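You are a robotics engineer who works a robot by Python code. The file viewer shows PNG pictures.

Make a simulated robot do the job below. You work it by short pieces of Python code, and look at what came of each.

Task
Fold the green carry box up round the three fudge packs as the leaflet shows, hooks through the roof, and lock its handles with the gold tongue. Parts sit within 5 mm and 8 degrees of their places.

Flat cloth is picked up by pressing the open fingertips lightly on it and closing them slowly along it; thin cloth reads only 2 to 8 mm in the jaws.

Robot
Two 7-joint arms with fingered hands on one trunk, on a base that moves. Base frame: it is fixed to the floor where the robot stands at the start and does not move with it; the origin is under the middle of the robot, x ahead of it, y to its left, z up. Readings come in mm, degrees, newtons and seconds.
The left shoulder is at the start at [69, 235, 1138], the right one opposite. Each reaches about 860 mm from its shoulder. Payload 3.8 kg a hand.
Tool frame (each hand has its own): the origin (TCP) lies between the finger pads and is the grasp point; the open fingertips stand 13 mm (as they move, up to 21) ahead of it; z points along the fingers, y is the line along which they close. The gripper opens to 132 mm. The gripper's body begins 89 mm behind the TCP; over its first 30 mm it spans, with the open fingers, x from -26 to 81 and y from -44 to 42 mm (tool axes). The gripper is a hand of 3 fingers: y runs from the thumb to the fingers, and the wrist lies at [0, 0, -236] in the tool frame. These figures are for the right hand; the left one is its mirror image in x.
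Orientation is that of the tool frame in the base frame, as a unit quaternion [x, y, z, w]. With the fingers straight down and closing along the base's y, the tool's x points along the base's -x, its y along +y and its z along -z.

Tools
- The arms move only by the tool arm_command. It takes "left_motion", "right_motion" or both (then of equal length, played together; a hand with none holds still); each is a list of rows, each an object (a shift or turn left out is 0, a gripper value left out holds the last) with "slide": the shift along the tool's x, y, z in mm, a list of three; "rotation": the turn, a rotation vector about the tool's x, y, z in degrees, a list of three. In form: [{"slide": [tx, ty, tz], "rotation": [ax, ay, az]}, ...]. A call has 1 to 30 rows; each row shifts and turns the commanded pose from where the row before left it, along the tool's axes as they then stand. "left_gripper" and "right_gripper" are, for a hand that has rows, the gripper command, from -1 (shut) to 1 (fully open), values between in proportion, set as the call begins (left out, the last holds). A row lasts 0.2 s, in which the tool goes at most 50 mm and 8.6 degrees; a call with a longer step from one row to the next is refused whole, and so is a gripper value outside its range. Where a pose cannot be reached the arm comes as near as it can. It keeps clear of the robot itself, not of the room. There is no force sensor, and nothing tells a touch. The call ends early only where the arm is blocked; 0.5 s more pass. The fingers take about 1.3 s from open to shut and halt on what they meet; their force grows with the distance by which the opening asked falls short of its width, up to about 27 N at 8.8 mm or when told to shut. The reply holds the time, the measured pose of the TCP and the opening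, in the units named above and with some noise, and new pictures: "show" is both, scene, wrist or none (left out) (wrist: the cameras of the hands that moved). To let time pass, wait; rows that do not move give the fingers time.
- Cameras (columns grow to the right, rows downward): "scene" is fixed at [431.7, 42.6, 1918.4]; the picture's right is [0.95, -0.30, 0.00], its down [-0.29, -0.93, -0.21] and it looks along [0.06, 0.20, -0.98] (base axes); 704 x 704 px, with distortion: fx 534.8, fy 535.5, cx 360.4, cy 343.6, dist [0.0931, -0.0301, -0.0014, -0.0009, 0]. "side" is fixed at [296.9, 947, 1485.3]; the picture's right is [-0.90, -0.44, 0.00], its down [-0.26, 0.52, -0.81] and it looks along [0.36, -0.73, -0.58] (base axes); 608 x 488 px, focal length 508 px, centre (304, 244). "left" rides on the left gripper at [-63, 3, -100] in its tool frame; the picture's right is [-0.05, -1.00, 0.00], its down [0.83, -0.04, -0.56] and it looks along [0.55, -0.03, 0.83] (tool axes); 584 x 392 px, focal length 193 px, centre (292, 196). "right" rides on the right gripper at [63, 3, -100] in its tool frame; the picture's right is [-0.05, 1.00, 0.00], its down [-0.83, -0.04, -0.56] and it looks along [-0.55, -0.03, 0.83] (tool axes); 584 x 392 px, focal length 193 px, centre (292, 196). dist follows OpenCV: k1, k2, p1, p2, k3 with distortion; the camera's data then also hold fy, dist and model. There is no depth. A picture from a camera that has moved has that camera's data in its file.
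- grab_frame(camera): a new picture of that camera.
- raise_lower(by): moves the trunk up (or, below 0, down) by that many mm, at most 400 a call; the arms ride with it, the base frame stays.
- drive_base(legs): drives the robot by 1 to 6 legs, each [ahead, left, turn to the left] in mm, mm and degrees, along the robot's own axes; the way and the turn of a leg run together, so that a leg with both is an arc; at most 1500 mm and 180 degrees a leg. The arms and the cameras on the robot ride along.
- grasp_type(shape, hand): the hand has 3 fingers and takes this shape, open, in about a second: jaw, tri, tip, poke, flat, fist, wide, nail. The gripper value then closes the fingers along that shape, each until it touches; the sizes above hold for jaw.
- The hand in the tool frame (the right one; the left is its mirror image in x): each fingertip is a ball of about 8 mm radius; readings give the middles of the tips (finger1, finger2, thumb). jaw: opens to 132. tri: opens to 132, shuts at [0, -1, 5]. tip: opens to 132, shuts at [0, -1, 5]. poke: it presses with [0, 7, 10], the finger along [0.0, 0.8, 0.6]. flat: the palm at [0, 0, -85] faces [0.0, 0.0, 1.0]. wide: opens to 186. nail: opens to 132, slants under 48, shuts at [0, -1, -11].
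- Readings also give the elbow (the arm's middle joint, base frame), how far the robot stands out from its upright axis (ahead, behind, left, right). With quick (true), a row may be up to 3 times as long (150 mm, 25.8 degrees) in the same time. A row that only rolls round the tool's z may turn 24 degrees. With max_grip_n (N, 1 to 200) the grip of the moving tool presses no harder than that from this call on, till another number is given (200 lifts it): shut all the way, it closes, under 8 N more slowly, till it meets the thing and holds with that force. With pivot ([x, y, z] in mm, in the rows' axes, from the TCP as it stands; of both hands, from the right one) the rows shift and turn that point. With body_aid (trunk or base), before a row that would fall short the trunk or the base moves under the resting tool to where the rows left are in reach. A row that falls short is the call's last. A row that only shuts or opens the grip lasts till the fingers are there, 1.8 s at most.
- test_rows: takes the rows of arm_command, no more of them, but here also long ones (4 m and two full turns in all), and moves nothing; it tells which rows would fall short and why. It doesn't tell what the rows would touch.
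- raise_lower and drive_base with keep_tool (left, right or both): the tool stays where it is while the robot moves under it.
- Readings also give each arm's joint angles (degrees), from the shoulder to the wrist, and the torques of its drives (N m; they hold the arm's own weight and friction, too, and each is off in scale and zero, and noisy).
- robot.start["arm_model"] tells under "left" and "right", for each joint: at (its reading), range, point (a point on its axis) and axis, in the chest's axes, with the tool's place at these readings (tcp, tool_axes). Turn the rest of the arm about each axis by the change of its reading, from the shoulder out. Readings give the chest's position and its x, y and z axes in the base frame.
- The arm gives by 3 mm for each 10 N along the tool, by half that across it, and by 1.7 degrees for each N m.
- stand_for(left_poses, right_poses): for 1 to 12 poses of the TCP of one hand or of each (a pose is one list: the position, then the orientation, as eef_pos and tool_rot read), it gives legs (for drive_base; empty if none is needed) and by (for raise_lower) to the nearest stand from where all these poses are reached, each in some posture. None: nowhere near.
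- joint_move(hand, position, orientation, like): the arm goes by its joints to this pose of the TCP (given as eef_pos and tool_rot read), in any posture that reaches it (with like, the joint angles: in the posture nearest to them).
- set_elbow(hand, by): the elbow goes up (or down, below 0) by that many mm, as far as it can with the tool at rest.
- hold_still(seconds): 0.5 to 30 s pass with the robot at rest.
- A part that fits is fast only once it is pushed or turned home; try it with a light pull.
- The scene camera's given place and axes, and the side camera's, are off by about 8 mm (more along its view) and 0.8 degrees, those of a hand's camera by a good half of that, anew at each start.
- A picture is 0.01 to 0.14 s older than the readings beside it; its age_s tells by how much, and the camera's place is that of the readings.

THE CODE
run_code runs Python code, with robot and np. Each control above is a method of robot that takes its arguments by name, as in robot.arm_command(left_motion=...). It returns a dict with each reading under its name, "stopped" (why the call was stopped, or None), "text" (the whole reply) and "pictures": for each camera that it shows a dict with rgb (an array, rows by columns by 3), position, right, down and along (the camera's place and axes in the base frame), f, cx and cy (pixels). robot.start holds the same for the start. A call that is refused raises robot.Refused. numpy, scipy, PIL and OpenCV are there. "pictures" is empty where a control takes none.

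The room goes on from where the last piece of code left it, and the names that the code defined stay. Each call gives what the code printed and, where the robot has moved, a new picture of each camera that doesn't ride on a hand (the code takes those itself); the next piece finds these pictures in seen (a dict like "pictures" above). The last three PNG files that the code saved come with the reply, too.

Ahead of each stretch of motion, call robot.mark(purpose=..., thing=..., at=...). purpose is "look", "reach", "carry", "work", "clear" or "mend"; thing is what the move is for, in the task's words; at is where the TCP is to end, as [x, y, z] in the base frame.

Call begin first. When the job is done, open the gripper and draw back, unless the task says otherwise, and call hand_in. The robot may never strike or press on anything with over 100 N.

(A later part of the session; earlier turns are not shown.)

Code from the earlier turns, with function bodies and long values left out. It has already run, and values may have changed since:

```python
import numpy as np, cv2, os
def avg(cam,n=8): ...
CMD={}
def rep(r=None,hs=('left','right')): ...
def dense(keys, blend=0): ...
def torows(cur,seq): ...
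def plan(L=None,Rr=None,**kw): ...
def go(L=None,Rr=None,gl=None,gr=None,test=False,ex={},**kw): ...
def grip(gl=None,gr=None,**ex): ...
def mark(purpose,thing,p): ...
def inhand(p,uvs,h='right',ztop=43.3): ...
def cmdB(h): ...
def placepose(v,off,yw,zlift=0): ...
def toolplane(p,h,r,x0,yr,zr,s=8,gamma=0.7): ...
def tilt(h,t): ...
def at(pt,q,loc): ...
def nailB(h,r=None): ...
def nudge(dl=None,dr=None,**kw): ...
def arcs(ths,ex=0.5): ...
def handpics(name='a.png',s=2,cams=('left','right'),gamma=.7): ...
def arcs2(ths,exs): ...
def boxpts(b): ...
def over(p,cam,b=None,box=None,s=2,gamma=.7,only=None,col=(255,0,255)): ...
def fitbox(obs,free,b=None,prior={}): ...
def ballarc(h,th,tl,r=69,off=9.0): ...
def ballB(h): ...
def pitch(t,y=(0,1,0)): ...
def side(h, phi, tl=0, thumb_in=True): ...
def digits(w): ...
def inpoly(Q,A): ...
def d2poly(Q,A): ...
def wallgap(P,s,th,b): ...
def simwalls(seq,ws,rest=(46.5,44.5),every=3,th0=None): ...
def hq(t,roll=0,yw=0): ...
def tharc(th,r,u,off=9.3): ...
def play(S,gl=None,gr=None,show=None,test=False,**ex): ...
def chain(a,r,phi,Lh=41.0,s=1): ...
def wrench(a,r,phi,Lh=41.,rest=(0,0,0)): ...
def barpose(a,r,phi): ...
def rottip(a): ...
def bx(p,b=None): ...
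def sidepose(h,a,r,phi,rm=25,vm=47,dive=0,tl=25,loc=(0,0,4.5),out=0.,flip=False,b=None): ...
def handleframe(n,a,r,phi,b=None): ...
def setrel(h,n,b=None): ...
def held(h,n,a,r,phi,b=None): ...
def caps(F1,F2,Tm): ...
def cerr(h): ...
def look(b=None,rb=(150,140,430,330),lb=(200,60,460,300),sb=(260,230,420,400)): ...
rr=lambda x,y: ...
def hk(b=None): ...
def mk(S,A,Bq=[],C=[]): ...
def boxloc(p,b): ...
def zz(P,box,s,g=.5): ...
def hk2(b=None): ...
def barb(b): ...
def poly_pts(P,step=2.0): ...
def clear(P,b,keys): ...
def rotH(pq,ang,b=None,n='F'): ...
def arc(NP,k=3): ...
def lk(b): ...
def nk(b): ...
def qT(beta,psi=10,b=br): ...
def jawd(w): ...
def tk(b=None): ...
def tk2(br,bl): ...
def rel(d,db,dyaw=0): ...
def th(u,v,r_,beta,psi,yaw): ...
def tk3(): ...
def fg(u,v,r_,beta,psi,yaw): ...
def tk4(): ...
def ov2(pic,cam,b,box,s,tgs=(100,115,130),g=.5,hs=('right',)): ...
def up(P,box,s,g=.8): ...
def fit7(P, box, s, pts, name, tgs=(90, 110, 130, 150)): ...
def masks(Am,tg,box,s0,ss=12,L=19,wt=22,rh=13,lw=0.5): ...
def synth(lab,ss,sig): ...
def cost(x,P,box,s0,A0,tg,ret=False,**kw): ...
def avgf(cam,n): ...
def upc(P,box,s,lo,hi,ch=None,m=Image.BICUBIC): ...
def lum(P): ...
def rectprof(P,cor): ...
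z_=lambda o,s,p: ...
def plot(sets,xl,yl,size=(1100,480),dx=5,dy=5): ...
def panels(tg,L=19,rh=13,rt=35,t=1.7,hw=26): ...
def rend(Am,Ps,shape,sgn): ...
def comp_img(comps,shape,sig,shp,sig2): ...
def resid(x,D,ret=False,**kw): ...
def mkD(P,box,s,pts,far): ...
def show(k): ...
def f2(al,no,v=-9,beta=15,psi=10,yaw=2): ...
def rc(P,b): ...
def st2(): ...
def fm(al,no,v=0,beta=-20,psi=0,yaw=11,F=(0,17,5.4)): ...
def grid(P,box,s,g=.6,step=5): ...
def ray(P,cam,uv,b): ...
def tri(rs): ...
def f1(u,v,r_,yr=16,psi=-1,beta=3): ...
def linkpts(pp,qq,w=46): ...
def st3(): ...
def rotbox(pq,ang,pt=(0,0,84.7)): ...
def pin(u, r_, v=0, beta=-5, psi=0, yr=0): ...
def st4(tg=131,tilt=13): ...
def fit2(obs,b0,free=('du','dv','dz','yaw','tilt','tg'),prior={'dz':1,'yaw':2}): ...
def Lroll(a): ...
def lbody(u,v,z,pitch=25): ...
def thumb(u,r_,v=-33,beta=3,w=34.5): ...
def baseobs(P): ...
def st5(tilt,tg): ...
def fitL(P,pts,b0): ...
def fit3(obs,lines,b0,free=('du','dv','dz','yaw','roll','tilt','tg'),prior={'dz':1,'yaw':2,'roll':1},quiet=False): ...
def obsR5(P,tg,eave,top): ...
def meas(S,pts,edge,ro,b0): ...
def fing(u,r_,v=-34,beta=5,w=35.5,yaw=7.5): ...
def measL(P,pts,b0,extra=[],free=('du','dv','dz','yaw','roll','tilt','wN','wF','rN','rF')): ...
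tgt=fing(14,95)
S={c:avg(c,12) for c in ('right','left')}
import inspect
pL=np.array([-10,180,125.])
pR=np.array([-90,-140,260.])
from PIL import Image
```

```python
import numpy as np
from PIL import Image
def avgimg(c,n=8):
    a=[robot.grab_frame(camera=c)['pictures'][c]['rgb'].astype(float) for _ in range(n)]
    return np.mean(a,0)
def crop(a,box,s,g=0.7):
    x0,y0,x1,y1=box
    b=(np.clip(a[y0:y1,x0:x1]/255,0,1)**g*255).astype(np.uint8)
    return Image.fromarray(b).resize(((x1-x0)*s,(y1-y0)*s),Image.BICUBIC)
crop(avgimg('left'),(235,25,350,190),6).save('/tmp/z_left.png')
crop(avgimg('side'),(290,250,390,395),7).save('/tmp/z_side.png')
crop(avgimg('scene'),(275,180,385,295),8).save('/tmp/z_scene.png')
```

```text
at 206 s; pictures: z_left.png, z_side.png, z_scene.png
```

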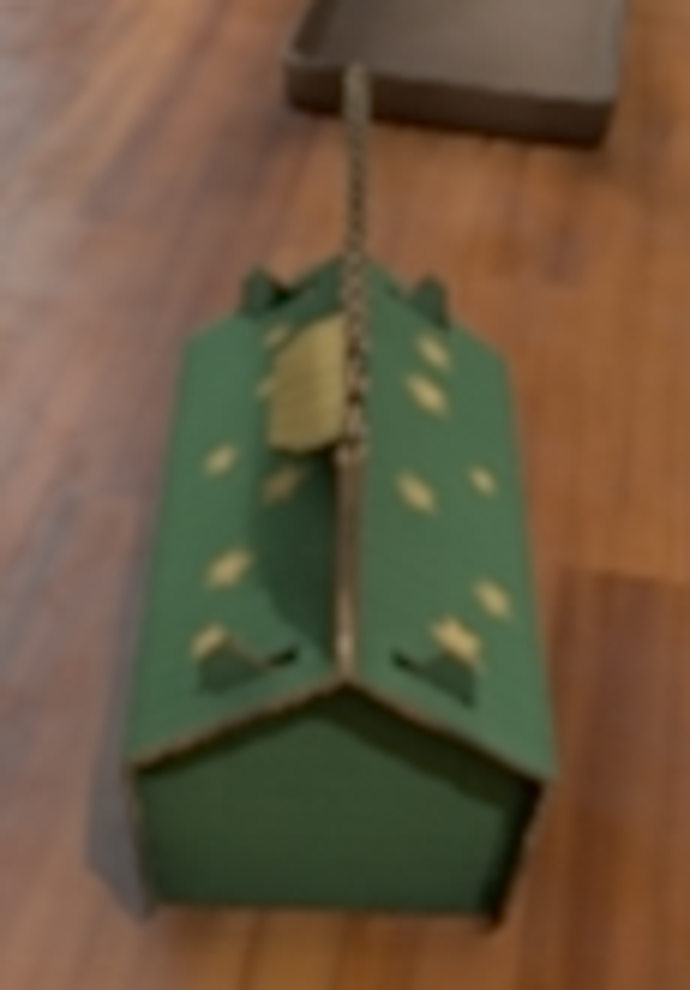

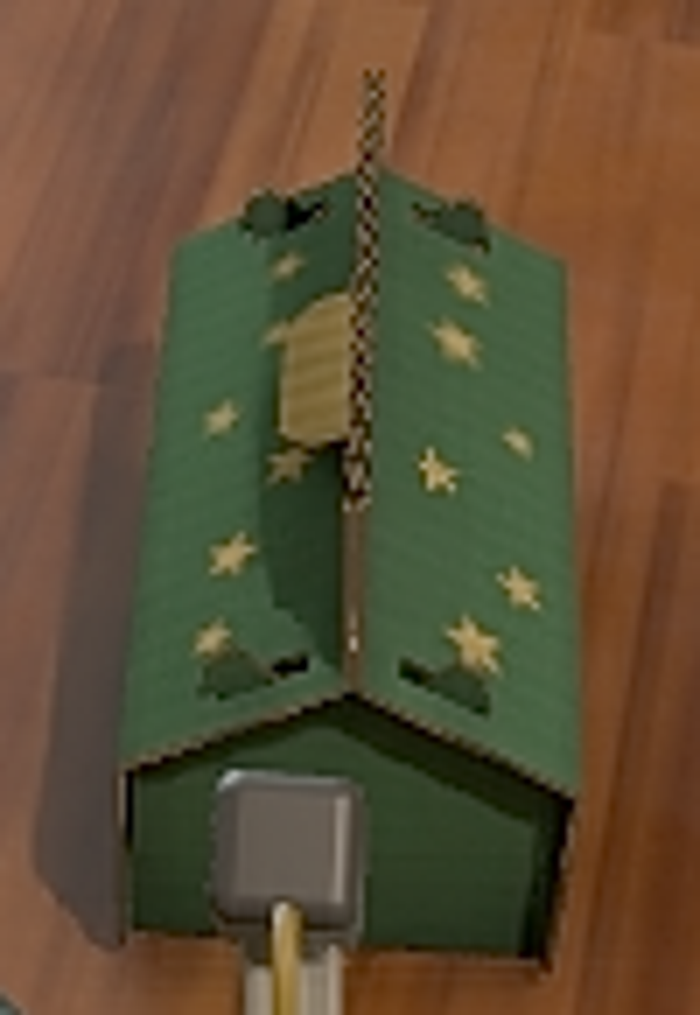

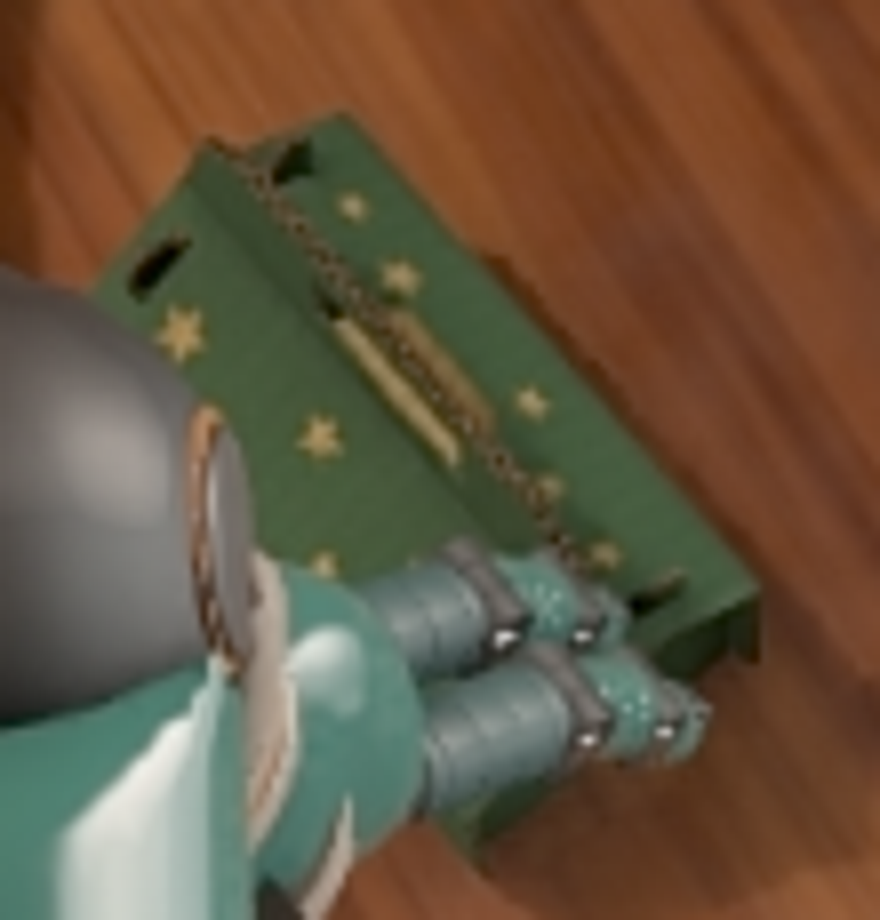

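Request:
hand_in()

```text
Handed in.
```

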